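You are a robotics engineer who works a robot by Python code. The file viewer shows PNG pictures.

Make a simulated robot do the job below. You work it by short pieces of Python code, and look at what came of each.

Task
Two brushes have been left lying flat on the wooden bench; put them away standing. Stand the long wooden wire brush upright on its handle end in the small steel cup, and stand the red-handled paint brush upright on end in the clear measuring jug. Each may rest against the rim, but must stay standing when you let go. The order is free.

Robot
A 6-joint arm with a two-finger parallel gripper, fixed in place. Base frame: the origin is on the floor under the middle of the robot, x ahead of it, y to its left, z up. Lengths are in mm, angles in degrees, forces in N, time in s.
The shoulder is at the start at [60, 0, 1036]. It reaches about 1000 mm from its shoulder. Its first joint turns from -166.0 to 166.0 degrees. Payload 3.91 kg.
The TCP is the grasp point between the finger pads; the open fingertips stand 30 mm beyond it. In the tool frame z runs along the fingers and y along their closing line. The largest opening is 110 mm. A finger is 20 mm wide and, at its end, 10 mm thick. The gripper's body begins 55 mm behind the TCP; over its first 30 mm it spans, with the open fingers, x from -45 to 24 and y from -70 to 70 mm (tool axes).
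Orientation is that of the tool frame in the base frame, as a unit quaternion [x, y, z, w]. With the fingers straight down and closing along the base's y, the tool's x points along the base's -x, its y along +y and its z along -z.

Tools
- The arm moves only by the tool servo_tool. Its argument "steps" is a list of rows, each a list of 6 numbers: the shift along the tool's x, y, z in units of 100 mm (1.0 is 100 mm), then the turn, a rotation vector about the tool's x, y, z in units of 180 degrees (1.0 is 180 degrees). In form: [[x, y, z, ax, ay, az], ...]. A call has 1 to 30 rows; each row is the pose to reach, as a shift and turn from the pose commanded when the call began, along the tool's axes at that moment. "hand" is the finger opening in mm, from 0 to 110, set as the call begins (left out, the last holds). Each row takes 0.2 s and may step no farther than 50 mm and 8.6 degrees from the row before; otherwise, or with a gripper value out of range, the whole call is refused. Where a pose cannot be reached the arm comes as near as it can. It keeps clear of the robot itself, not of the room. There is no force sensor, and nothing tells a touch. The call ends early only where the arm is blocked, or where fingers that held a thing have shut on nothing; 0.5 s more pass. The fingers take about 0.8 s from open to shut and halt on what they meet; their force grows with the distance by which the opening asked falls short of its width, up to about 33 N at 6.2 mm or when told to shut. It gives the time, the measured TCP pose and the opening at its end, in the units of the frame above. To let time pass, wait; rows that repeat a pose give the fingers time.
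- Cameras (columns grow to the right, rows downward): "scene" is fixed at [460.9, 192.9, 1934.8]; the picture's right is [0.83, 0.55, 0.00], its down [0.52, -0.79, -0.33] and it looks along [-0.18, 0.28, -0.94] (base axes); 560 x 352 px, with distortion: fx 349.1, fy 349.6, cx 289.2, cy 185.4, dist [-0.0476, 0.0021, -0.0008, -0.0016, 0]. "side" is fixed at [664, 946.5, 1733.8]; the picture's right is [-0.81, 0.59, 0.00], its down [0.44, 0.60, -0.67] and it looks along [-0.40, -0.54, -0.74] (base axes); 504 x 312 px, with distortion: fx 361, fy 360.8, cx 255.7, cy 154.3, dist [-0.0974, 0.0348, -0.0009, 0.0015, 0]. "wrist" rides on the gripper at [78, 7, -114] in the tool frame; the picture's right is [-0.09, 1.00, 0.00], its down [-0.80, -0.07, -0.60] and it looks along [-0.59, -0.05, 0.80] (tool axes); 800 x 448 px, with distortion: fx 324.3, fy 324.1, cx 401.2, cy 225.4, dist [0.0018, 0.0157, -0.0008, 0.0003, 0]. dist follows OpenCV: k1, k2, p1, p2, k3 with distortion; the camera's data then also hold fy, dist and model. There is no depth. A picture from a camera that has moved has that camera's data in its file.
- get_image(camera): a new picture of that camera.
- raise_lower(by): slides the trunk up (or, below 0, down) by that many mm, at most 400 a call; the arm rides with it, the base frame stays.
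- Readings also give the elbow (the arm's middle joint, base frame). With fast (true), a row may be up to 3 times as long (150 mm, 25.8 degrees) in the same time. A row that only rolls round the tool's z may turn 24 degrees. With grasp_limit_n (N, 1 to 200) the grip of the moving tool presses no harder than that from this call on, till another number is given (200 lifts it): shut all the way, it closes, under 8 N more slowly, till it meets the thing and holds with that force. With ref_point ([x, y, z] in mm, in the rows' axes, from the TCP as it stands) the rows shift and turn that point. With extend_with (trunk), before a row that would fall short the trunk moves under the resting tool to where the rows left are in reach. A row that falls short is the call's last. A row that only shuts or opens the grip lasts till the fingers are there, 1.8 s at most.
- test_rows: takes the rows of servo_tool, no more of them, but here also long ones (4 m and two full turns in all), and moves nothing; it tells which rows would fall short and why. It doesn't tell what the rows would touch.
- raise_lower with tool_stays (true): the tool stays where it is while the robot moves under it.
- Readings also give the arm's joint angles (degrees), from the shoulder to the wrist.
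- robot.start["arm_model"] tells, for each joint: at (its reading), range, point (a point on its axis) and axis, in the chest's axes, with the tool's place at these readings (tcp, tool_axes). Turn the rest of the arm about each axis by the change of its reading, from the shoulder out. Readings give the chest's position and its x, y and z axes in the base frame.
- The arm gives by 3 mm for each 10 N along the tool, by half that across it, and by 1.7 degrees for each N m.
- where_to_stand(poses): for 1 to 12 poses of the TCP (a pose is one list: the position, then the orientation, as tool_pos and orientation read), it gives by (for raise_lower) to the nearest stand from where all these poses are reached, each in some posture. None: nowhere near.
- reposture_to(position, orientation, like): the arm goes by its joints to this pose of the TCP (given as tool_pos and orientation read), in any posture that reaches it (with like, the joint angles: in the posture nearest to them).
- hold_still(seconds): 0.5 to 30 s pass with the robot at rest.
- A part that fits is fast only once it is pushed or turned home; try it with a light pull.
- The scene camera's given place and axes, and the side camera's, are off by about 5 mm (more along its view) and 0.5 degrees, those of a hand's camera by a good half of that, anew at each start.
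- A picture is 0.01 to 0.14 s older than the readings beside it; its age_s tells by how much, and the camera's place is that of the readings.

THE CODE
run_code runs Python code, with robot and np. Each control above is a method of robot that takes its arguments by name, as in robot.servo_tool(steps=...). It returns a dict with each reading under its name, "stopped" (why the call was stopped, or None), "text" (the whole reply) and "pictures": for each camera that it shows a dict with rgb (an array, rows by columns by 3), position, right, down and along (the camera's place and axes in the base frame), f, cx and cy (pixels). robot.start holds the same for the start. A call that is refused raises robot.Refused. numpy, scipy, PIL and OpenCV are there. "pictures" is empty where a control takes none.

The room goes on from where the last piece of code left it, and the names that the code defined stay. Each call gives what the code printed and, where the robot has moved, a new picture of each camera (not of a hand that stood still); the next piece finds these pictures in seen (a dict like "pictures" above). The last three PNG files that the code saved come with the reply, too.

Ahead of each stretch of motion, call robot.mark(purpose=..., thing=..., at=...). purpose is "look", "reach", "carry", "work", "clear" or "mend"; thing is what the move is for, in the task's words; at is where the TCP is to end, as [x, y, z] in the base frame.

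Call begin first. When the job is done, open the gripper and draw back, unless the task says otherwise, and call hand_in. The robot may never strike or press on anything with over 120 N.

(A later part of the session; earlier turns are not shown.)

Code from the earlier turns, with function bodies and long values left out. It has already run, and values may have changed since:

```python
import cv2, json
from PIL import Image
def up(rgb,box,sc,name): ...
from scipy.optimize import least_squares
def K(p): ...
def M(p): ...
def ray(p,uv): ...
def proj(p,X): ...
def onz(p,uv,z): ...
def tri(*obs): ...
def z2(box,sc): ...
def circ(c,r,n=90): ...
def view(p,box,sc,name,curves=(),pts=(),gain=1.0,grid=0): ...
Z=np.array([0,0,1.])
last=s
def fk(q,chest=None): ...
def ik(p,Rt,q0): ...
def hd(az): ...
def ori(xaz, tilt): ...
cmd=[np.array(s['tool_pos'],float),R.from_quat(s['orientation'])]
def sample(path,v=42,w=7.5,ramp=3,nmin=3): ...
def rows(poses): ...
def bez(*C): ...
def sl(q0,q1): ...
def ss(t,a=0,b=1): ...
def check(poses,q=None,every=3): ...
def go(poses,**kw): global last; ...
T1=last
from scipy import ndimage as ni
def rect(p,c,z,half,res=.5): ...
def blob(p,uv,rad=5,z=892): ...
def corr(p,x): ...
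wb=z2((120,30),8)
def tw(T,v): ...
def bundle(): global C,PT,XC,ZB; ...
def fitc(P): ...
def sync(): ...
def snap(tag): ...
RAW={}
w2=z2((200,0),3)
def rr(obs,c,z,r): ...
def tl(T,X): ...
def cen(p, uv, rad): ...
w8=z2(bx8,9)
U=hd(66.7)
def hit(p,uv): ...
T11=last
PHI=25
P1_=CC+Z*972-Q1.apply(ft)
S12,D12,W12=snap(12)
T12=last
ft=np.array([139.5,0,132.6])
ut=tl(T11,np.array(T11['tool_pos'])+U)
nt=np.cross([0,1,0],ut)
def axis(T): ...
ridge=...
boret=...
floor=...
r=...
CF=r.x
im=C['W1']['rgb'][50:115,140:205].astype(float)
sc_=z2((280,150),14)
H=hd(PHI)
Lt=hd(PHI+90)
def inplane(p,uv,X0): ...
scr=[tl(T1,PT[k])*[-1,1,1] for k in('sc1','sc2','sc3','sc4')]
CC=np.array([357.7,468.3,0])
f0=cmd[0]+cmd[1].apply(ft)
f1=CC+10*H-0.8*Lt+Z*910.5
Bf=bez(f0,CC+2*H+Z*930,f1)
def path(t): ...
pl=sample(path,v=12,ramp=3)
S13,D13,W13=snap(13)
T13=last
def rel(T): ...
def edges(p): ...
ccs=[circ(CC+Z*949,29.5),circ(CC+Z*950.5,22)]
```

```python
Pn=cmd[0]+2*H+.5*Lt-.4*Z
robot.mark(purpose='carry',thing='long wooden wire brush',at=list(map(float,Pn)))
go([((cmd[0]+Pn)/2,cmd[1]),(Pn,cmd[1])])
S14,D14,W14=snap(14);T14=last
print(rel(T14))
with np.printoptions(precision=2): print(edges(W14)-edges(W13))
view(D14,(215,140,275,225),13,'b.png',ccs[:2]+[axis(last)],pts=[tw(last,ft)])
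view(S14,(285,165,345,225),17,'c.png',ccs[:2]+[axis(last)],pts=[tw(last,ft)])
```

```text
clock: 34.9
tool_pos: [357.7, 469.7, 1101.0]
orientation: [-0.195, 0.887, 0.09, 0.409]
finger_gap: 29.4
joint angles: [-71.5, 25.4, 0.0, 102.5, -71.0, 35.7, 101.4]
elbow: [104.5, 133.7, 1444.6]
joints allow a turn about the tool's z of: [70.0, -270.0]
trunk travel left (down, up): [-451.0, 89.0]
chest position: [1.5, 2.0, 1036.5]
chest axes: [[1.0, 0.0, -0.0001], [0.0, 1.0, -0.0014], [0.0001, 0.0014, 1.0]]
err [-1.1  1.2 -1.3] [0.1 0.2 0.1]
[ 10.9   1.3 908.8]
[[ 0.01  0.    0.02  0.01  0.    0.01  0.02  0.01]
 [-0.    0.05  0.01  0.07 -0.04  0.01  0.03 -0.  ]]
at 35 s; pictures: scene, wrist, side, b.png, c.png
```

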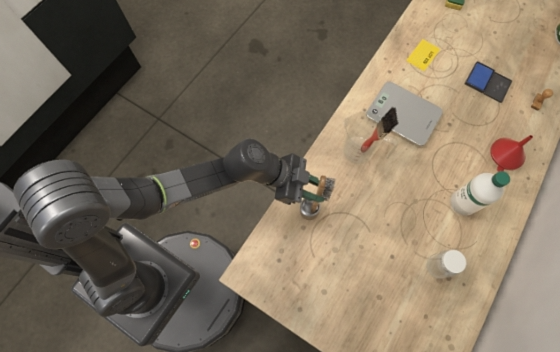

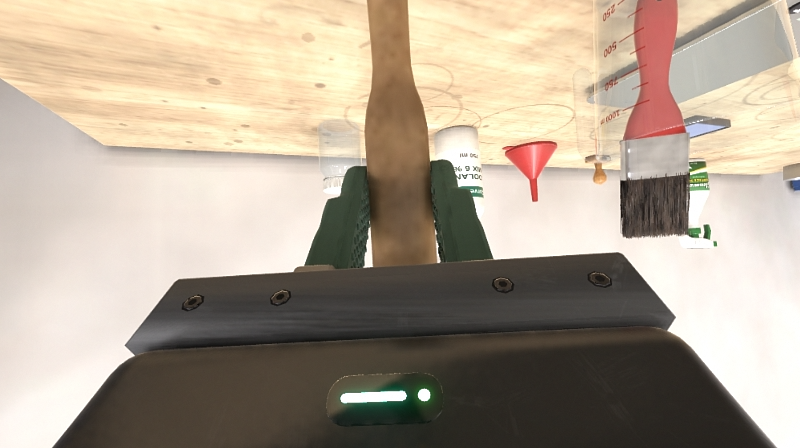

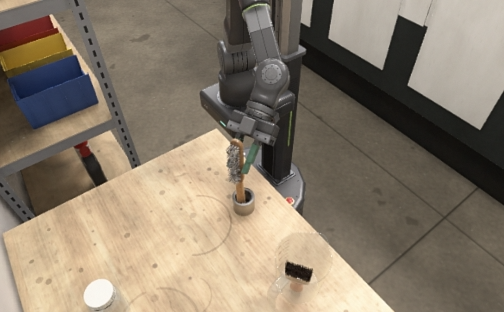

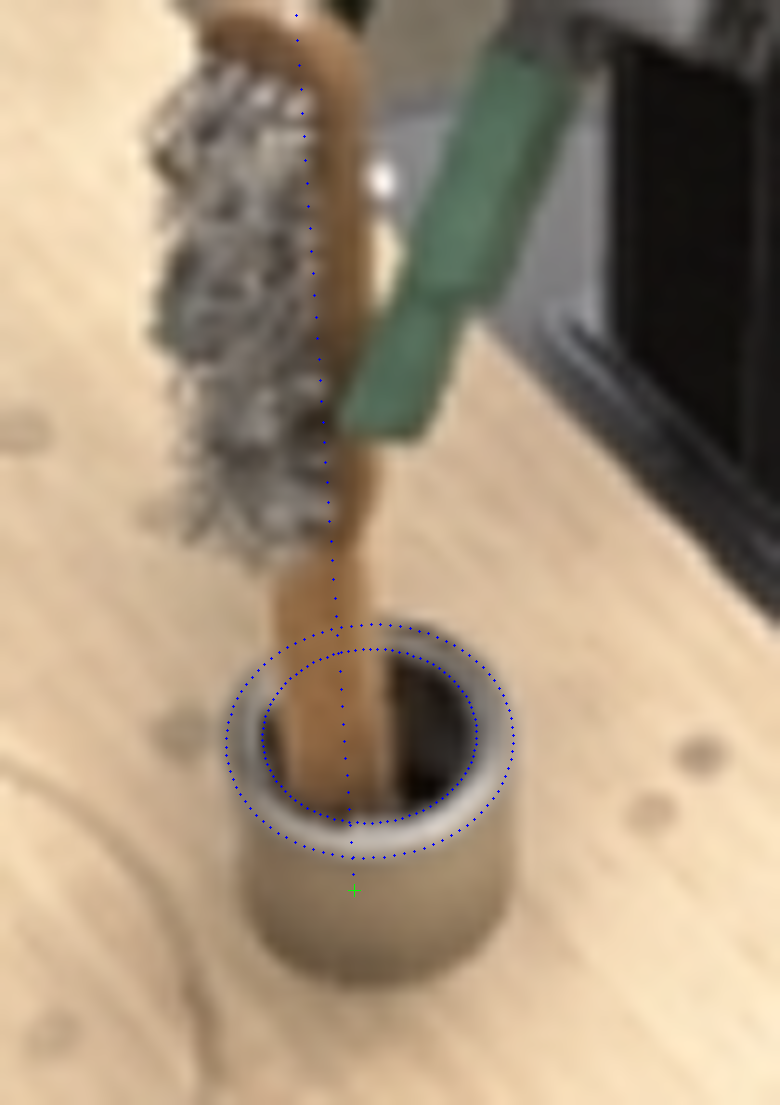

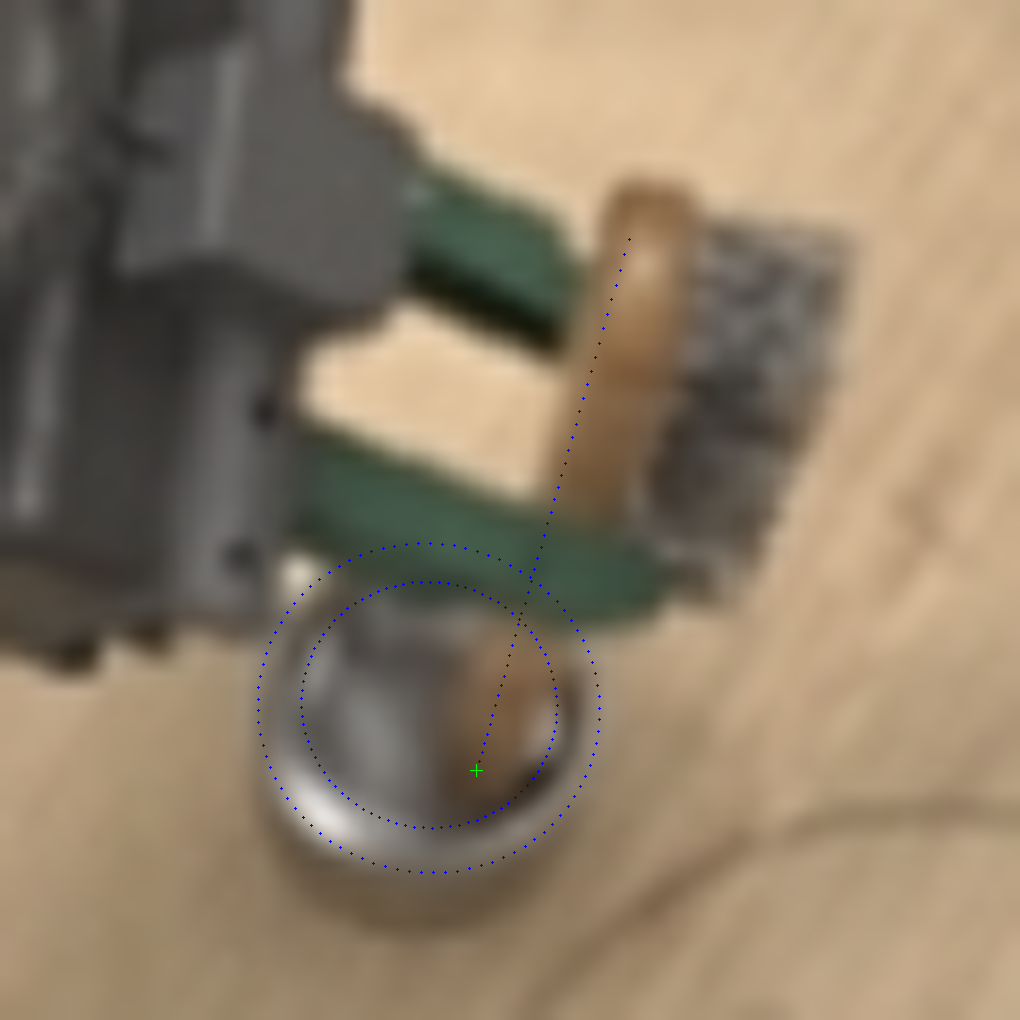

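```python
def shift(p,q,box):
    x0,y0,x1,y1=box;A=p['rgb'].astype(float).mean(2);B_=q['rgb'].astype(float).mean(2)
    gy,gx=np.gradient((A+B_)/2);sl_=np.s_[y0:y1,x0:x1]
    Mx=np.c_[-gx[sl_].ravel(),-gy[sl_].ravel(),A[sl_].ravel(),np.ones(A[sl_].size)]
    return np.round(np.linalg.lstsq(Mx,(B_-A)[sl_].ravel(),rcond=None)[0][:2],3).tolist()
print('cup side',shift(D12,D13,(231,203,257,218)),shift(D13,D14,(231,203,257,218)))
print('cup scene',shift(S12,S13,(298,202,308,220)),shift(S13,S14,(298,202,308,220)))
print('handle side',shift(D13,D14,(235,192,248,201)),'scene',shift(S13,S14,(309,203,318,211)),'head',shift(S13,S14,(316,173,328,182)))
for nm,p,T in(('13',S13,T13),('14',S14,T14)):
    for lat in(-8,-2):
        hs=np.arange(-4,30,1.5);X=np.array([CC+H*h+Lt*lat+Z*930 for h in hs]);uv=proj(p,X)
        rgb=np.array([ni.map_coordinates(p['rgb'][...,k].astype(float),[uv[:,1],uv[:,0]],order=3) for k in range(3)])
        print(nm,lat);print(hs);print(rgb[2].round());print((rgb[0]-rgb[2]).round())
hs=np.arange(-15,20,1.5)
for z in(985,1000,1030):
    uv=proj(S12,np.array([CC+H*h+Z*z for h in hs]));rgb=np.array([ni.map_coordinates(S12['rgb'][...,k].astype(float),[uv[:,1],uv[:,0]],order=3) for k in range(3)]);print(z,hs);print(rgb[0].round());print((rgb[0]-rgb[2]).round())
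```

```text
cup side [-0.048, -0.007] [0.001, 0.009]
cup scene [0.082, 0.101] [0.004, 0.011]
handle side [-0.167, 0.194] scene [0.027, -0.159] head [0.433, 0.078]
13 -8
[-4.  -2.5 -1.   0.5  2.   3.5  5.   6.5  8.   9.5 11.  12.5 14.  15.5 17.  18.5 20.  21.5 23.  24.5 26.  27.5 29. ]
[107. 100.  92.  83.  74.  64.  54.  48.  47.  48.  50.  51.  52.  51.  49.  48.  53.  70.  90. 102. 101.  97.  95.]
[ 7.  9. 12. 15. 18. 22. 25. 27. 29. 30. 29. 28. 25. 22. 19. 17. 16. 16. 18. 22. 28. 33. 38.]
13 -2
[-4.  -2.5 -1.   0.5  2.   3.5  5.   6.5  8.   9.5 11.  12.5 14.  15.5 17.  18.5 20.  21.5 23.  24.5 26.  27.5 29. ]
[110. 100.  89.  78.  68.  59.  52.  50.  51.  55.  58.  59.  60.  64.  73.  85.  87.  75.  65.  71.  89. 102. 107.]
[ 9. 11. 14. 17. 22. 27. 32. 36. 39. 41. 42. 41. 38. 34. 29. 24. 20. 17. 16. 17. 19. 24. 30.]
14 -8
[-4.  -2.5 -1.   0.5  2.   3.5  5.   6.5  8.   9.5 11.  12.5 14.  15.5 17.  18.5 20.  21.5 23.  24.5 26.  27.5 29. ]
[109. 102.  94.  85.  75.  64.  53.  47.  46.  47.  48.  49.  50.  47.  40.  39.  48.  68.  89. 101. 102.  98.  96.]
[ 8.  8. 10. 12. 15. 19. 24. 27. 30. 32. 33. 33. 31. 28. 25. 21. 18. 17. 19. 22. 27. 31. 36.]
14 -2
[-4.  -2.5 -1.   0.5  2.   3.5  5.   6.5  8.   9.5 11.  12.5 14.  15.5 17.  18.5 20.  21.5 23.  24.5 26.  27.5 29. ]
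[111. 101.  91.  81.  72.  64.  58.  54.  52.  53.  56.  58.  59.  61.  65.  69.  68.  61.  59.  70.  88. 101. 106.]
[ 7.  8. 11. 14. 19. 23. 28. 33. 38. 41. 43. 44. 44. 41. 36. 30. 25. 21. 18. 19. 21. 25. 31.]
985 [-15.  -13.5 -12.  -10.5  -9.   -7.5  -6.   -4.5  -3.   -1.5   0.    1.5   3.    4.5   6.    7.5   9.   10.5  12.   13.5  15.   16.5  18.   19.5]
[ 88.  79.  75.  78.  93. 114. 130. 136. 134. 130. 128. 127. 128. 126. 120. 104.  81.  59.  47.  51.  70.  97. 123. 136.]
[ 8. 10. 13. 19. 28. 38. 48. 55. 60. 62. 62. 61. 58. 53. 45. 37. 28. 20. 13.  8.  5.  4.  5.  8.]
1000 [-15.  -13.5 -12.  -10.5  -9.   -7.5  -6.   -4.5  -3.   -1.5   0.    1.5   3.    4.5   6.    7.5   9.   10.5  12.   13.5  15.   16.5  18.   19.5]
[ 92.  83.  79.  86. 106. 130. 147. 152. 145. 136. 131. 132. 134. 133. 126. 108.  90.  87. 101. 130. 156. 167. 164. 152.]
[ 9. 11. 15. 21. 30. 40. 50. 57. 62. 65. 65. 65. 63. 59. 52. 43. 32. 22. 14.  8.  6.  7. 10. 16.]
1030 [-15.  -13.5 -12.  -10.5  -9.   -7.5  -6.   -4.5  -3.   -1.5   0.    1.5   3.    4.5   6.    7.5   9.   10.5  12.   13.5  15.   16.5  18.   19.5]
[146. 139. 135. 130. 131. 142. 153. 158. 152. 141. 131. 125. 123. 120. 117. 125. 147. 163. 168. 171. 178. 183. 188. 190.]
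[31. 29. 28. 30. 35. 41. 49. 56. 61. 63. 64. 64. 62. 59. 55. 49. 45. 42. 41. 41. 43. 47. 50. 54.]
at 35 s; pictures: none, as the robot has not moved
```

```python
robot.mark(purpose='clear',thing='long wooden wire brush',at=list(map(float,cmd[0])))
go([(cmd[0],cmd[1])],hand=42)
S15,D15,W15=snap(15);T15=last
view(W15,(200,0,620,290),3,'a.png')
view(D15,(215,140,275,225),13,'b.png',ccs[:2]+[axis(T14)])
view(S15,(285,165,345,225),17,'c.png',ccs[:2]+[axis(T14)])
```

```text
clock: 35.7
tool_pos: [358.0, 470.0, 1101.5]
orientation: [-0.197, 0.885, 0.09, 0.411]
finger_gap: 42.1
joint angles: [-71.4, 25.5, 0.0, 102.5, -71.5, 35.7, 101.8]
elbow: [104.5, 133.7, 1444.6]
joints allow a turn about the tool's z of: [70.0, -270.0]
trunk travel left (down, up): [-451.0, 89.0]
chest position: [1.4, 1.9, 1036.6]
chest axes: [[1.0, 0.0, 0.0], [0.0, 1.0, -0.0013], [0.0, 0.0013, 1.0]]
err [-0.8  1.5 -0.8] [ 0.1 -0.1 -0.1]
at 37 s; pictures: scene, wrist, side, a.png, b.png, c.png
```

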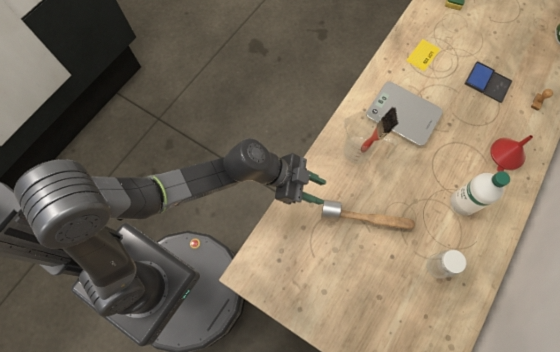

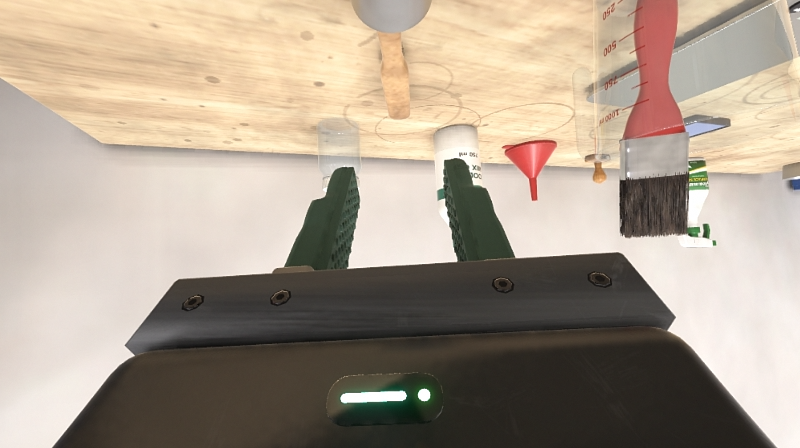

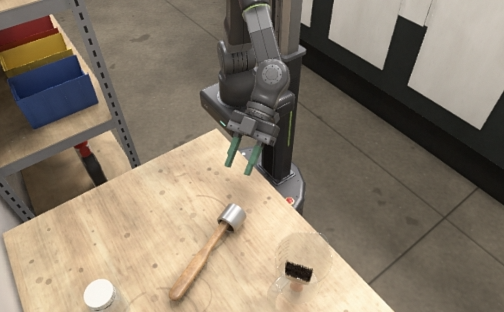

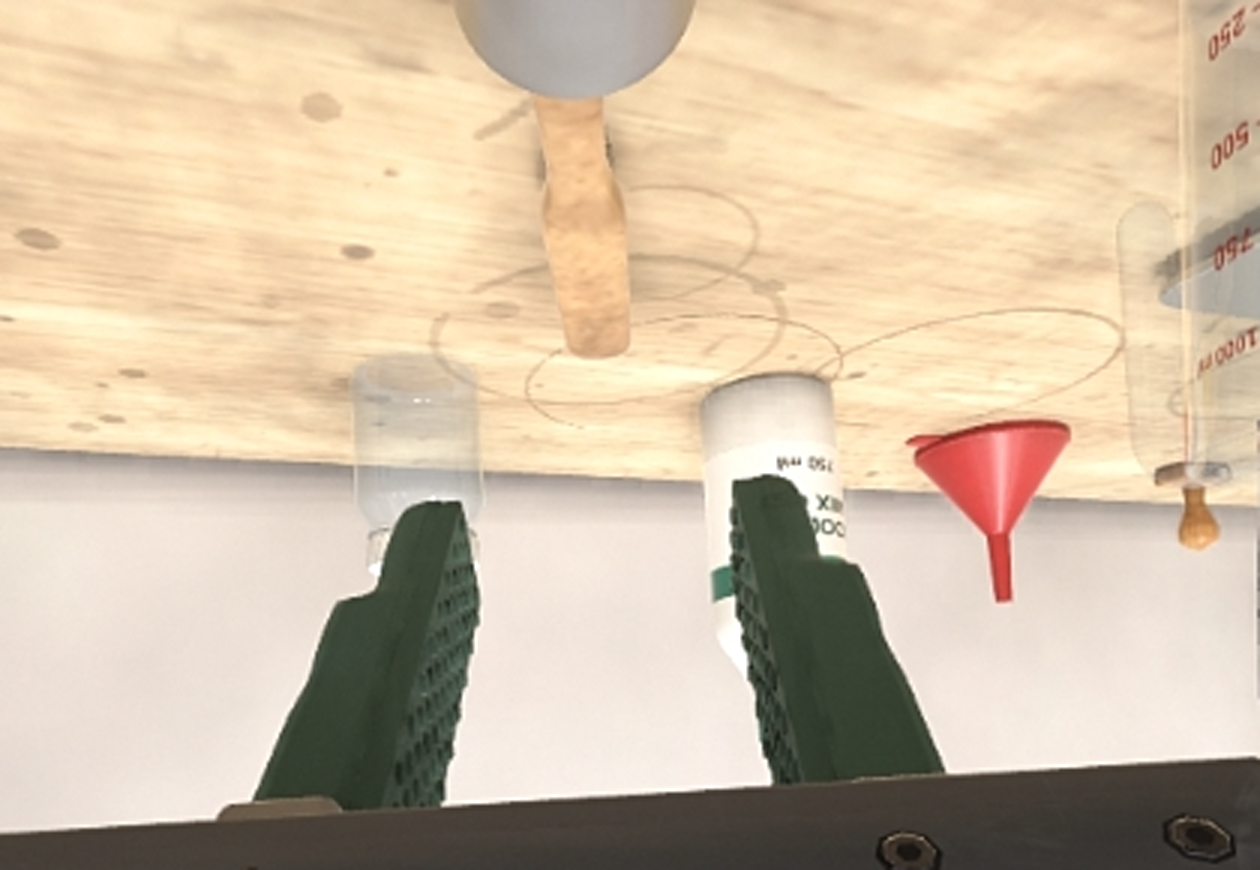

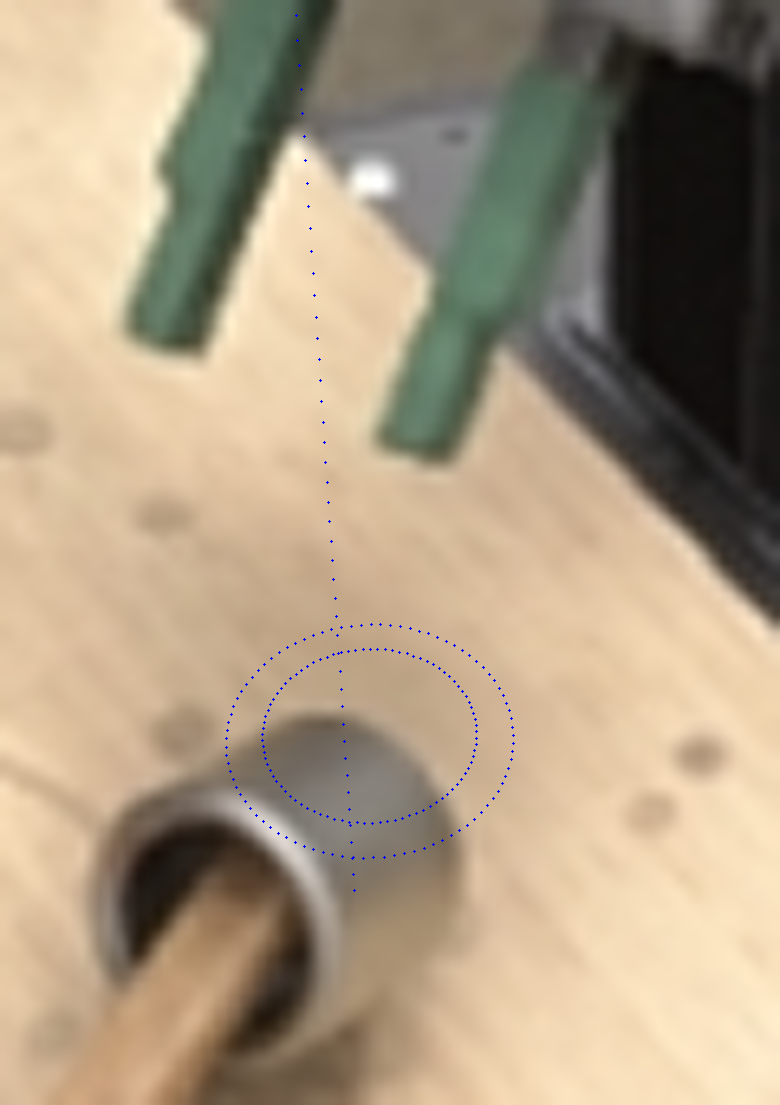

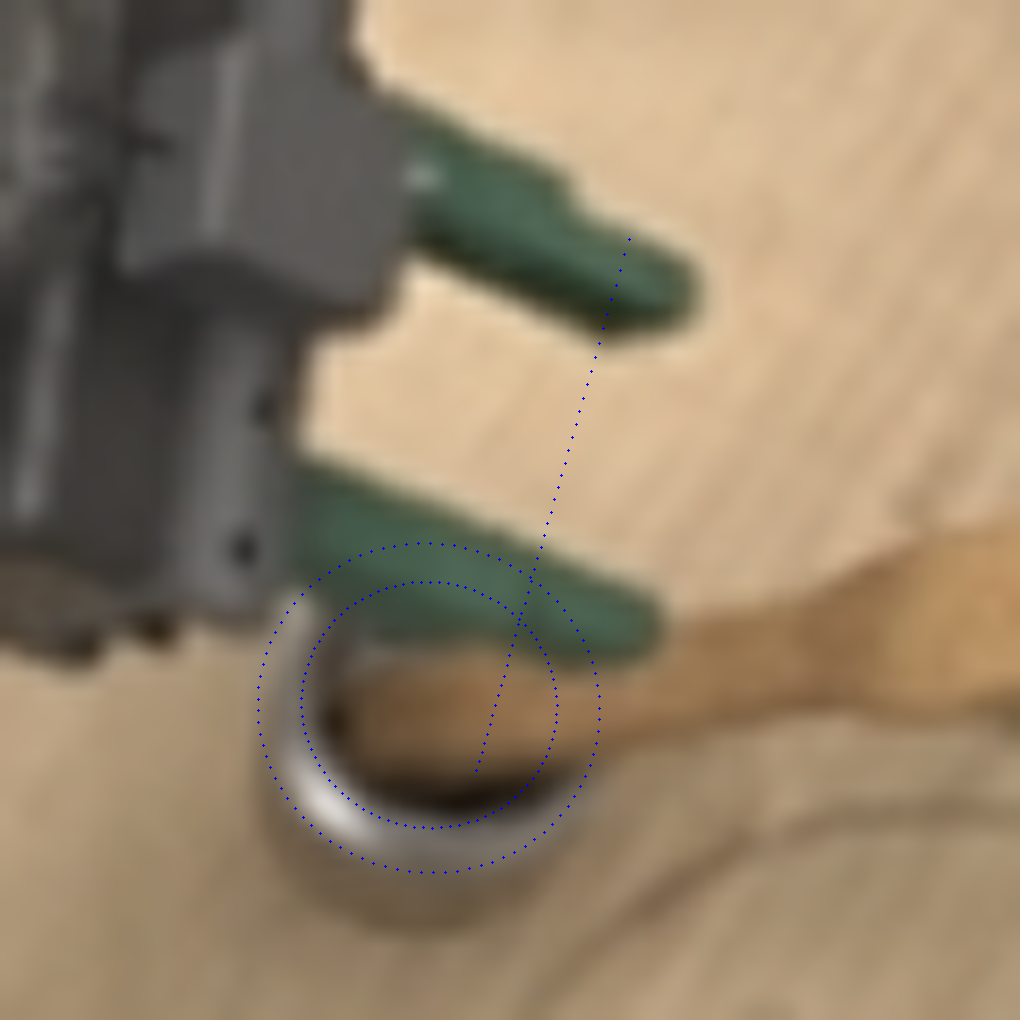

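```python
print(list(T15['pictures']),[ (k,v.get('age_s')) for k,v in T15['pictures'].items()],[(k,v.get('age_s')) for k,v in RAW[15][0].items()])
S16,D16,W16=snap(16)
def cam3(P): return [corr(P[k],XC[6*i:6*i+6]) if k in P else None for i,k in enumerate(('scene','side','wrist'))]
ims=[]
Ss=[S14]+([cam3(T15['pictures'])[0]] if 'scene' in T15['pictures'] else [])+[S15,cam3(seen)[0],S16]
im=np.vstack([cv2.resize(p['rgb'][170:240,285:425],None,fx=6,fy=6,interpolation=cv2.INTER_CUBIC) for p in Ss[1:]]);Image.fromarray(im).save('a.png')
Ds=([cam3(T15['pictures'])[1]] if 'side' in T15['pictures'] else [])+[D15,D16]
im=np.hstack([cv2.resize(p['rgb'][130:310,160:270],None,fx=5,fy=5,interpolation=cv2.INTER_CUBIC) for p in Ds]);Image.fromarray(im).save('b.png')
Ws=([cam3(T15['pictures'])[2]] if 'wrist' in T15['pictures'] else [])+[W15,W16]
im=np.hstack([cv2.resize(p['rgb'][0:280,280:520],None,fx=2.2,fy=2.2,interpolation=cv2.INTER_CUBIC) for p in Ws]);Image.fromarray(im).save('c.png')
print(robot.get_image(camera='scene')['text'])
```

```text
[] [] [('scene', 0.117), ('side', 0.115), ('wrist', 0.116)]
taken
at 37 s; pictures: a.png, b.png, c.png
```

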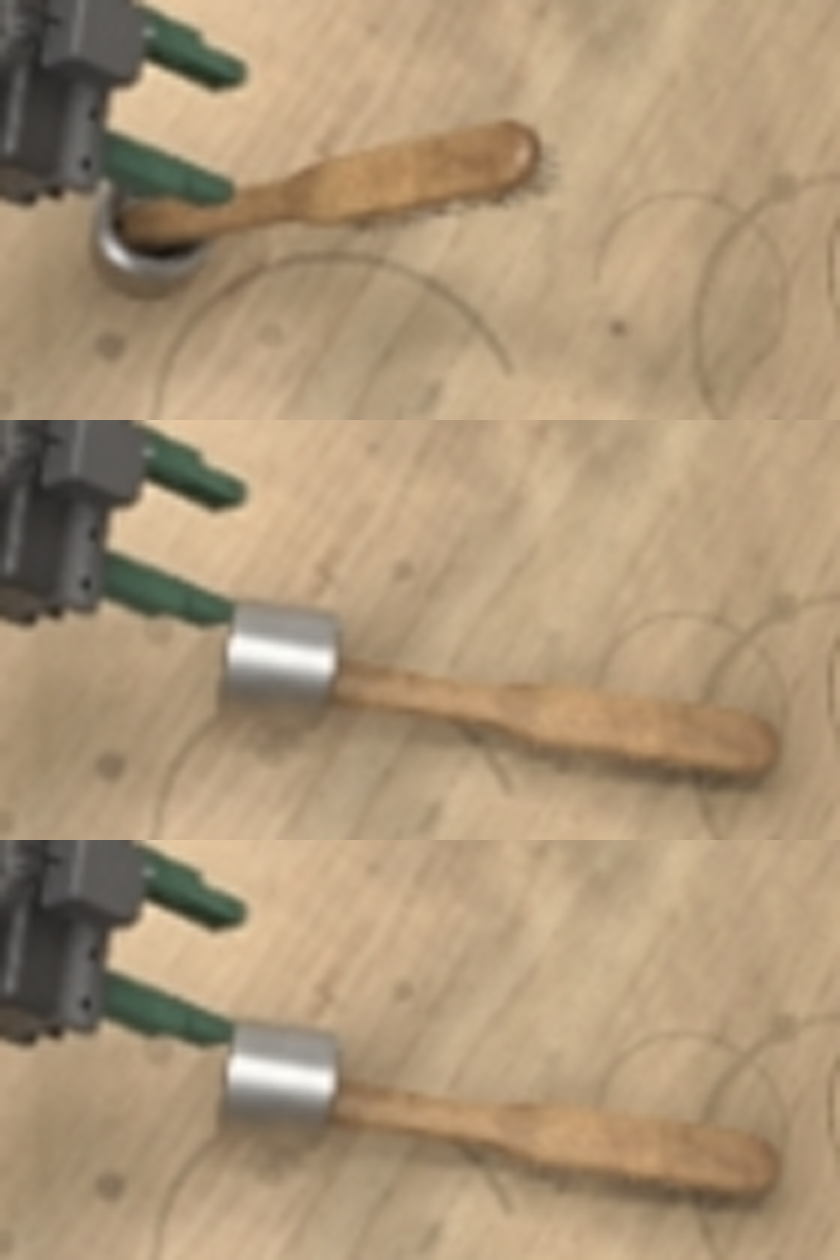

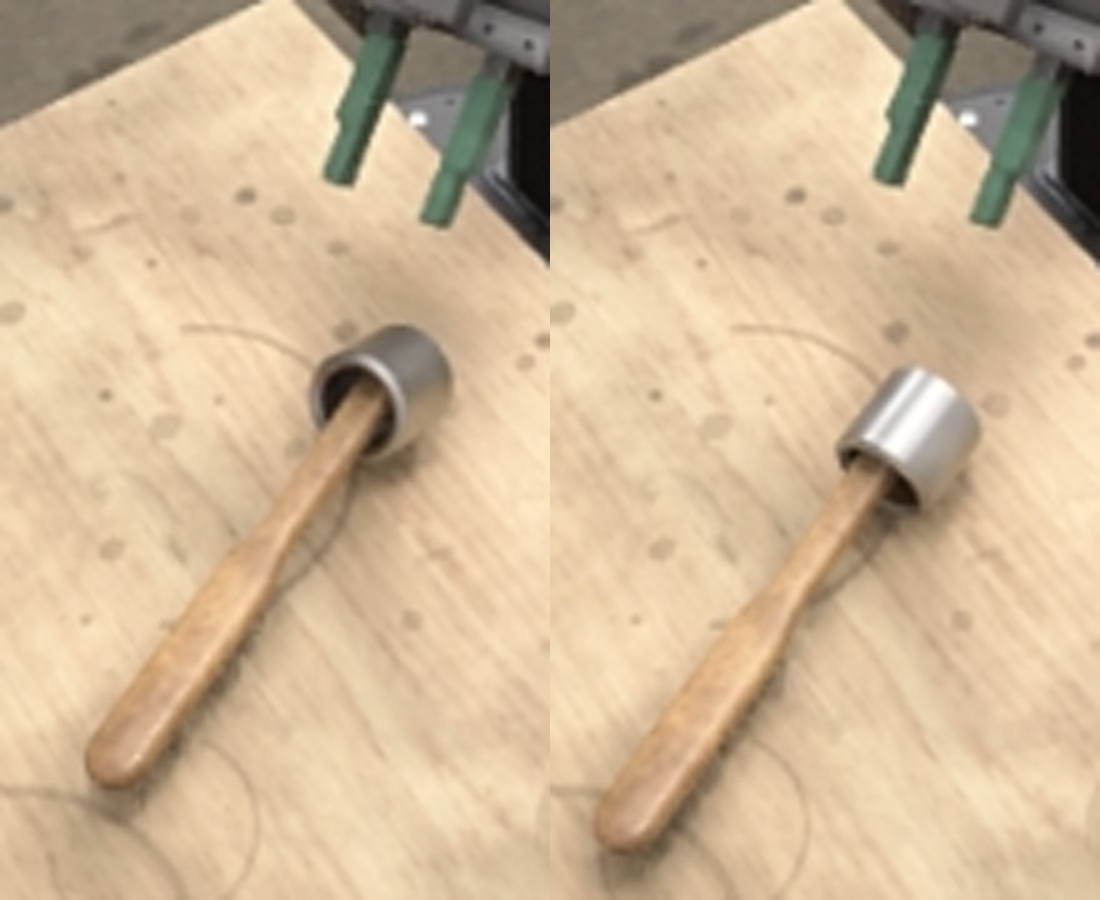

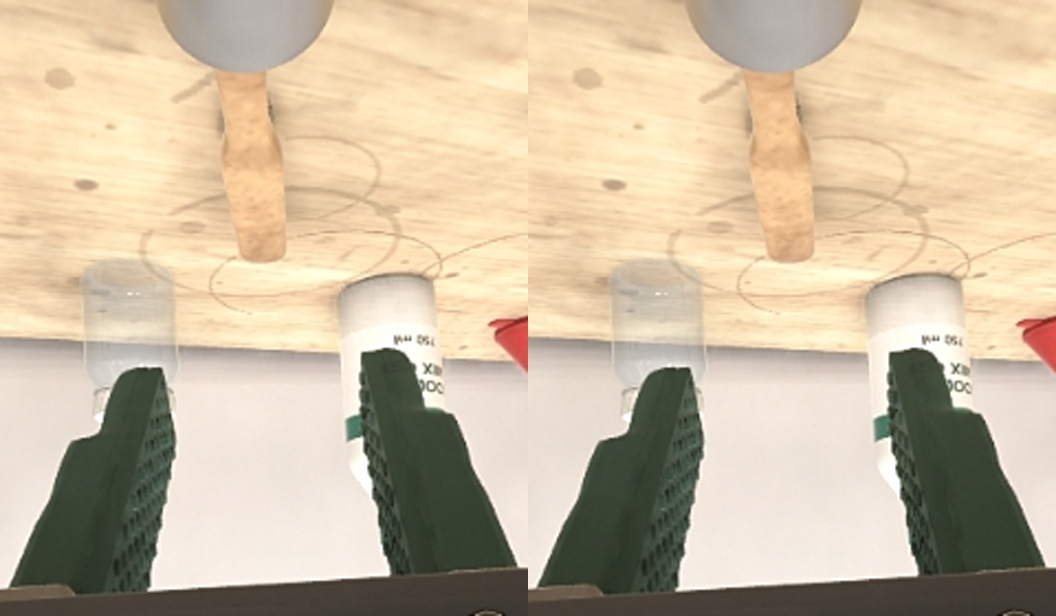

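```python
view(S16,(315,195,355,227),26,'a.png');view(D16,(210,196,254,242),22,'b.png');view(S16,(335,200,425,240),14,'c.png')
ga=z2((285,170),6)
t=inplane(S15,ga(520,150),CC);f=inplane(S15,ga(150,225),CC);print(t,f,np.degrees(np.arctan2(*(t-f))))
print(inplane(S15,ga(300,193),CC))
print('tip',onz(S16,ga(779,1167-840),930),'mouth',onz(S16,ga(338,1085-840),955))
```

```text
[ 143.  1117.9] [  0.2 938. ] 38.445826206645776
[  64.1 1021.4]
tip [645.7 595.  930. ] mouth [441.4 504.7 955. ]
at 37 s; pictures: a.png, b.png, c.png
```

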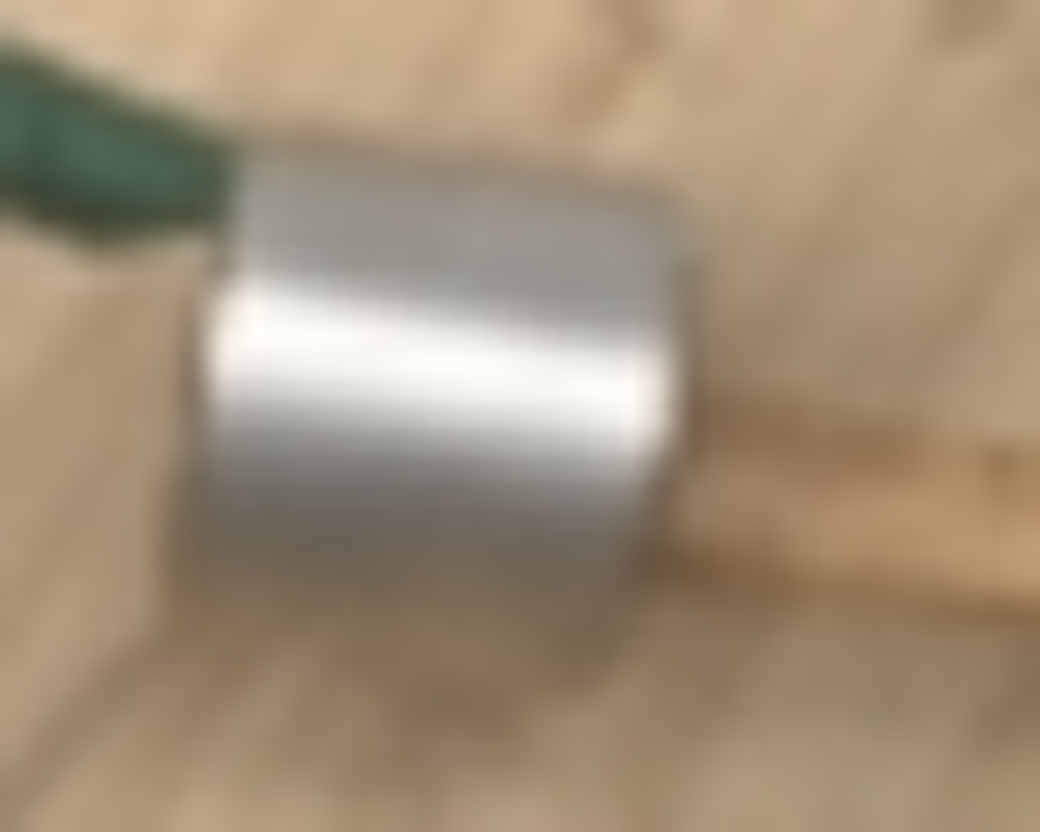

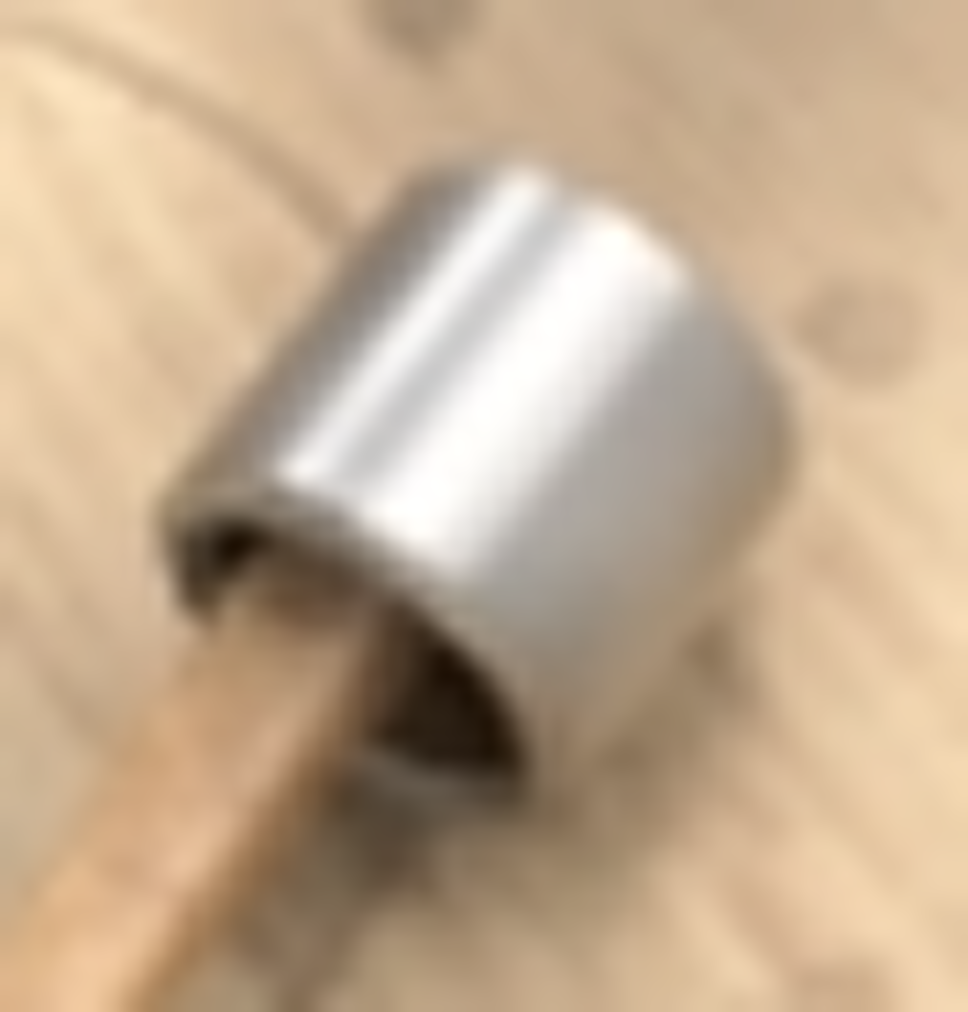

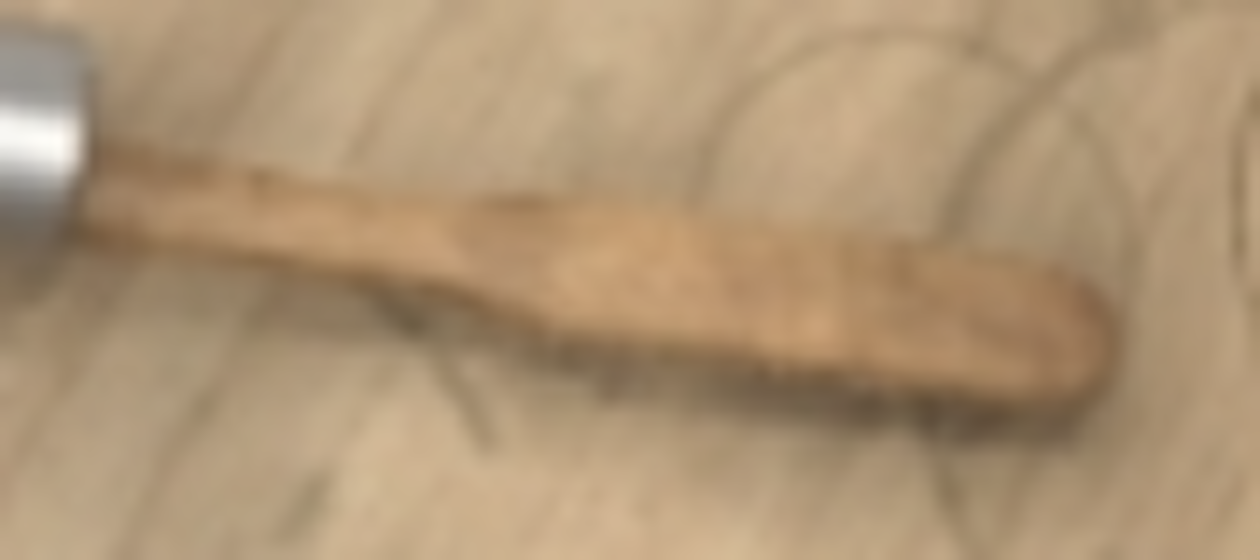

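```python
ha=z2((315,195),26);hc=z2((335,200),14)
KC=onz(S16,ha(437,405),930.7);v=onz(S16,ha(670,395),958)-onz(S16,ha(210,340),958);kaz=np.degrees(np.arctan2(v[1],v[0]));print(KC,kaz)
b0,b1=onz(S16,hc(120,200),931),onz(S16,hc(1115,338),930);print(b0,b1,np.degrees(np.arctan2(*(b1-b0)[1::-1])))
assert abs(kaz-26)<4
Qk=ori(180+kaz,40);Ph=KC-18*Qk.apply(Z)+Z*55
p0=cmd[0].copy();B=bez(p0,[400,490,1075],Ph)
path=lambda t:(B(t),ori(205+(180+kaz-205)*t,-49.7+89.7*t))
pl=sample(path,v=34,w=8);q=check(pl,every=2)
for p,Q in pl: assert min((p+Q.apply([x,0,30]))[2] for x in(-10,10))>966
assert q[5]<112
robot.mark(purpose='mend',thing='small steel cup',at=list(map(float,Ph)))
go(pl,hand=84)
S17,D17,W17=snap(17)
view(W17,(200,0,620,290),3,'a.png',pts=[KC])
```

```text
[416.4 497.7 930.7] 25.82762234111749
[451.7 506.8 931. ] [644.6 595.7 930. ] 24.741426051178962
0 [ 360.4  469.3 1101.2] [-71.7  25.5   0.  101.4 -67.   36.   97.7] 0.0
2 [ 370.   474.3 1093.7] [-71.   27.3   0.   92.6 -42.1  40.4  74. ] 0.0
4 [ 382.5  480.7 1081.3] [-67.7  31.6   0.   79.8 -18.9  53.1  51.8] 0.0
6 [ 394.2  486.7 1066.3] [-63.7  38.    0.   67.3  -5.2  68.7  39.9] 0.0
8 [ 405.1  492.2 1048.6] [-60.   45.8   0.   54.9   3.9  85.1  33.9] 0.0
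10 [ 415.2  497.2 1028.4] [-56.9  55.    0.   42.   11.2 101.6  31.7] 0.0
12 [ 423.9  501.3 1007.6] [-54.6  64.3   0.   29.3  18.  116.8  32.6] 0.0
14 [426.9 502.8 999.5] [-53.9  68.    0.   24.3  20.9 122.4  33.8] 0.0
Traceback (most recent call last):
  File "code37", line 11, in <module>
    assert q[5]<112
           ^^^^^^^^
AssertionError
at 37 s; pictures: none, as the robot has not moved
```

```python
Qk=ori(180+kaz,30);Ph=KC-18*Qk.apply(Z)+Z*54
B=bez(p0,[400,490,1075],Ph)
path=lambda t:(B(t),ori(205+(180+kaz-205)*t,-49.7+79.7*t))
pl=sample(path,v=34,w=8);q=check(pl,every=4)
for p,Q in pl: assert min((p+Q.apply([x,0,30]))[2] for x in(-10,10))>966
assert q[5]<112
Qe=ori(180+kaz,-60);Pe=CC+Z*927.5-18*Qe.apply(Z)
check([((1-t)*(Ph-Z*54)+t*Pe,ori(180+kaz,30-90*t)) for t in np.linspace(0,1,10)],q=q);print('camera',Pe+Qe.apply([78,7,-114]))
robot.mark(purpose='mend',thing='small steel cup',at=list(map(float,Ph)))
go(pl,hand=84)
S17,D17,W17=snap(17)
def ring(c,az,r,s_,n=60):
    t=np.linspace(0,2*np.pi,n)[:,None];return c+hd(az)*s_+r*(np.cos(t)*hd(az+90)+np.sin(t)*Z)
view(W17,(200,0,620,290),3,'a.png',[ring(KC,kaz,29.5,-26),ring(KC,kaz,29.5,23),ring(KC,kaz,26,26)],pts=[KC])
```

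```text
0 [ 360.7  469.5 1101. ] [-71.7  25.5   0.  101.3 -66.8  36.   97.4] 0.0
4 [ 386.5  482.8 1076.2] [-67.   32.8   0.   78.2 -16.9  54.5  49.9] 0.0
8 [ 411.5  495.3 1034.1] [-59.   48.9   0.   51.6   5.7  88.2  32.7] 0.0
12 [ 424.5  501.6 1000.3] [-55.3  62.    0.   34.   15.1 110.   31.3] 0.0
0 [424.5 501.6 946.3] [-55.3  65.1   0.   36.9  14.6 104.3  29.8] 0.0
3 [397.6 488.3 943. ] [-61.8  48.9   0.   68.4  -0.1  62.7  36. ] 0.0
6 [370.6 474.9 939.8] [-68.2  41.4   0.   98.6 -50.9  25.8  86.1] 0.0
9 [343.7 461.5 936.5] [ -66.7   45.3    0.   113.9 -127.4   45.6  160.9] 0.0
camera [216.6 407.8 926. ]
clock: 40.0
tool_pos: [425.0, 501.3, 1000.7]
orientation: [-0.215, 0.942, -0.055, -0.251]
finger_gap: 84.3
joint angles: [-55.1, 61.8, 0.0, 34.3, 15.2, 109.7, 31.1]
elbow: [263.2, 290.8, 1285.1]
joints allow a turn about the tool's z of: [140.0, -200.0]
trunk travel left (down, up): [-451.0, 89.0]
chest position: [0.9, 2.8, 1035.4]
chest axes: [[1.0, 0.0, -0.001], [0.0, 1.0, -0.0021], [0.001, 0.0021, 1.0]]
err [ 0.5 -0.3  0.4] [-0.3 -0.2  0. ]
at 40 s; pictures: scene, wrist, side, a.png
```

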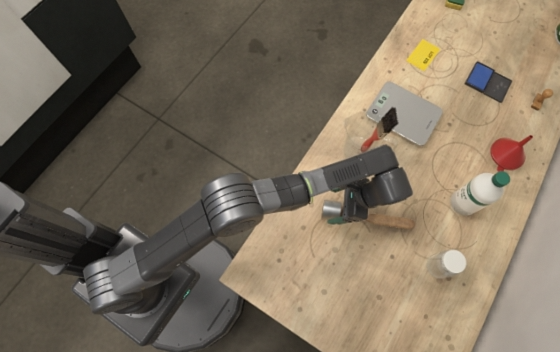

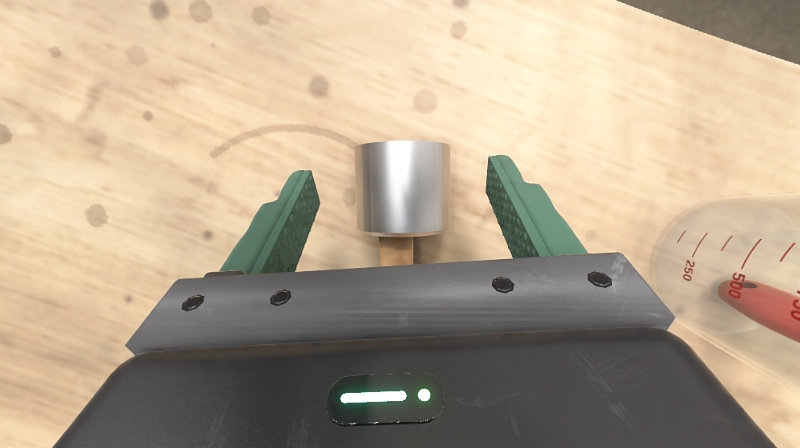

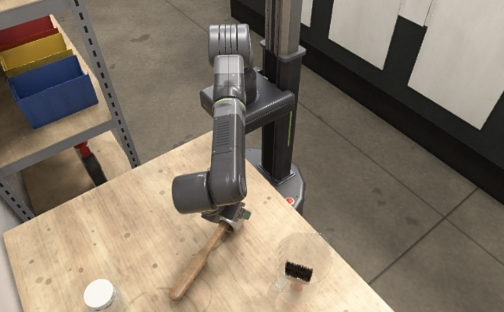

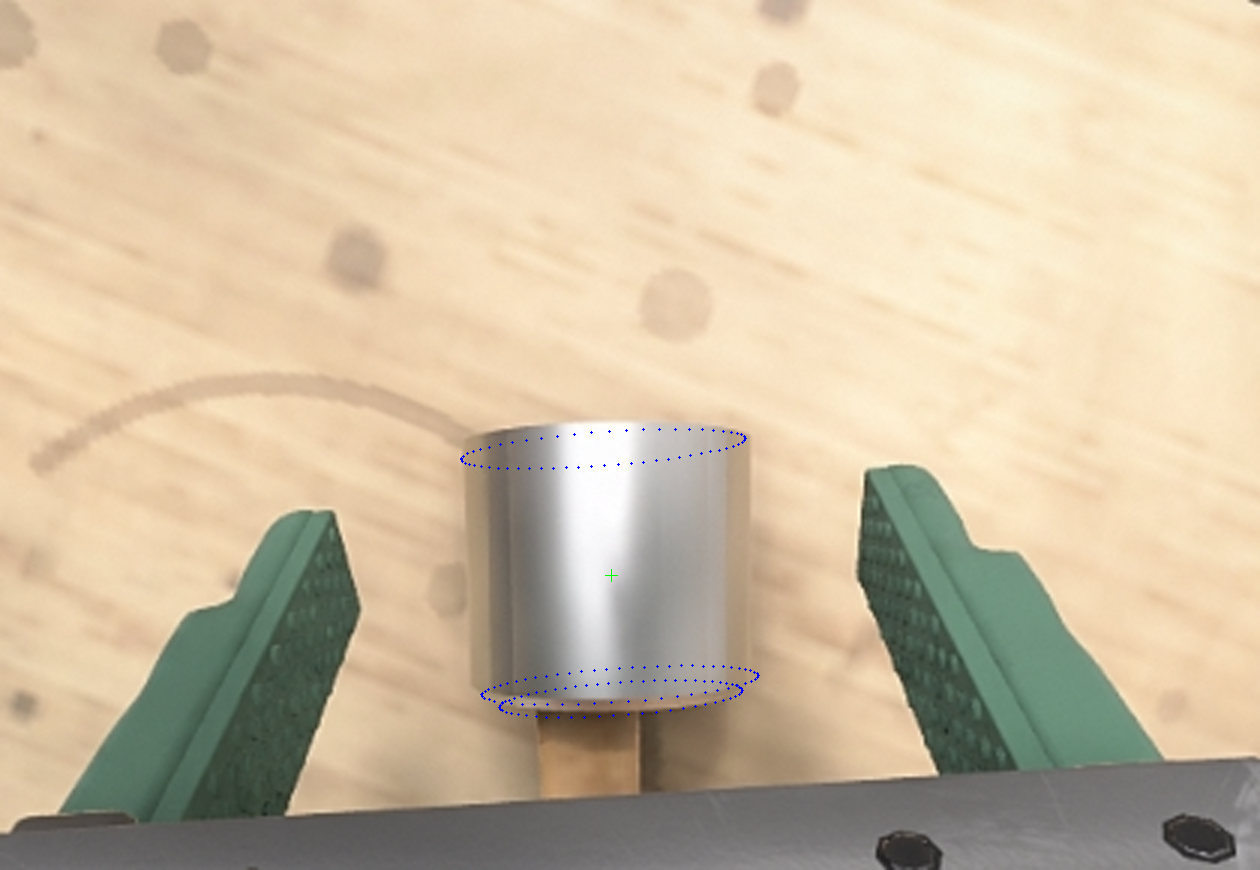

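```python
Ec=np.array([onz(W17,w2(*u),935) for u in[(464,441),(750,434),(471,686),(748,680)]]);print(Ec)
v=Ec[2:].mean(0)-Ec[:2].mean(0);kaz=np.degrees(np.arctan2(v[1],v[0]));v2=Ec[1]-Ec[0];print(kaz,np.degrees(np.arctan2(v2[1],v2[0]))-90,np.linalg.norm(v),np.linalg.norm(v2))
kb=onz(W17,w2(607,421),960.5);km=onz(W17,w2(609,711),956.5);print(kb,km,np.linalg.norm((km-kb)[:2]))
KB=Ec[:2].mean(0);KB=KB+hd(kaz)*((kb-KB)@hd(kaz));KB[2]=930.7;KC=KB+hd(kaz)*26;print(KB,KC)
assert abs(kaz-23)<2 and np.linalg.norm(KC-[416.4,497.7,930.7])<3
Qk=ori(180+kaz,30);Pg=KC-17*Qk.apply(Z)
B=bez(cmd[0],Pg);O=sl(cmd[1],Qk)
pl=sample(lambda t:(B(t),O(t)),v=18,ramp=2)
robot.mark(purpose='mend',thing='small steel cup',at=list(map(float,Pg)))
go(pl)
assert last['stopped'] is None and np.linalg.norm(np.array(last['tool_pos'])-Pg)<3
go([(cmd[0],cmd[1])],hand=0)
S18,D18,W18=snap(18);T18=last
view(W18,(200,0,620,290),3,'a.png',[ring(KC,kaz,29.5,-26),ring(KC,kaz,29.5,23),ring(KC,kaz,26,26)],pts=[KC])
```

```text
[[402.  459.4 935. ]
 [379.3 513.4 935. ]
 [449.  478.8 935. ]
 [426.  532.5 935. ]]
22.295481181631544 22.749317033506415 50.63817355737924 58.57186775420226
[390.5 487.6 960.5] [439.7 507.4 956.5] 53.00999904275272
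[391.  486.5 930.7] [415.  496.4 930.7]
clock: 41.3
tool_pos: [424.1, 500.6, 943.6]
orientation: [-0.188, 0.948, -0.049, -0.253]
finger_gap: 84.3
joint angles: [-54.7, 64.3, 0.0, 38.3, 15.9, 102.6, 32.2]
elbow: [269.4, 299.7, 1266.8]
joints allow a turn about the tool's z of: [140.0, -200.0]
trunk travel left (down, up): [-451.0, 89.0]
chest position: [0.9, 2.7, 1035.5]
chest axes: [[1.0, 0.0, -0.001], [0.0, 1.0, -0.002], [0.001, 0.002, 1.0]]
err [ 1.2  1.  -1.8] [-0.1 -0.1 -0.2]
clock: 42.5
tool_pos: [424.0, 500.6, 943.6]
orientation: [-0.188, 0.947, -0.048, -0.254]
finger_gap: 59.8
joint angles: [-54.5, 64.3, 0.0, 38.3, 16.2, 102.6, 32.1]
elbow: [269.4, 299.7, 1266.8]
joints allow a turn about the tool's z of: [140.0, -200.0]
trunk travel left (down, up): [-451.0, 89.0]
chest position: [0.7, 2.9, 1035.4]
chest axes: [[1.0, 0.0002, -0.0008], [-0.0002, 1.0, -0.0022], [0.0008, 0.0022, 1.0]]
err [ 1.1  1.  -1.8] [-0.2 -0.  -0.2]
at 43 s; pictures: scene, wrist, side, a.png
```

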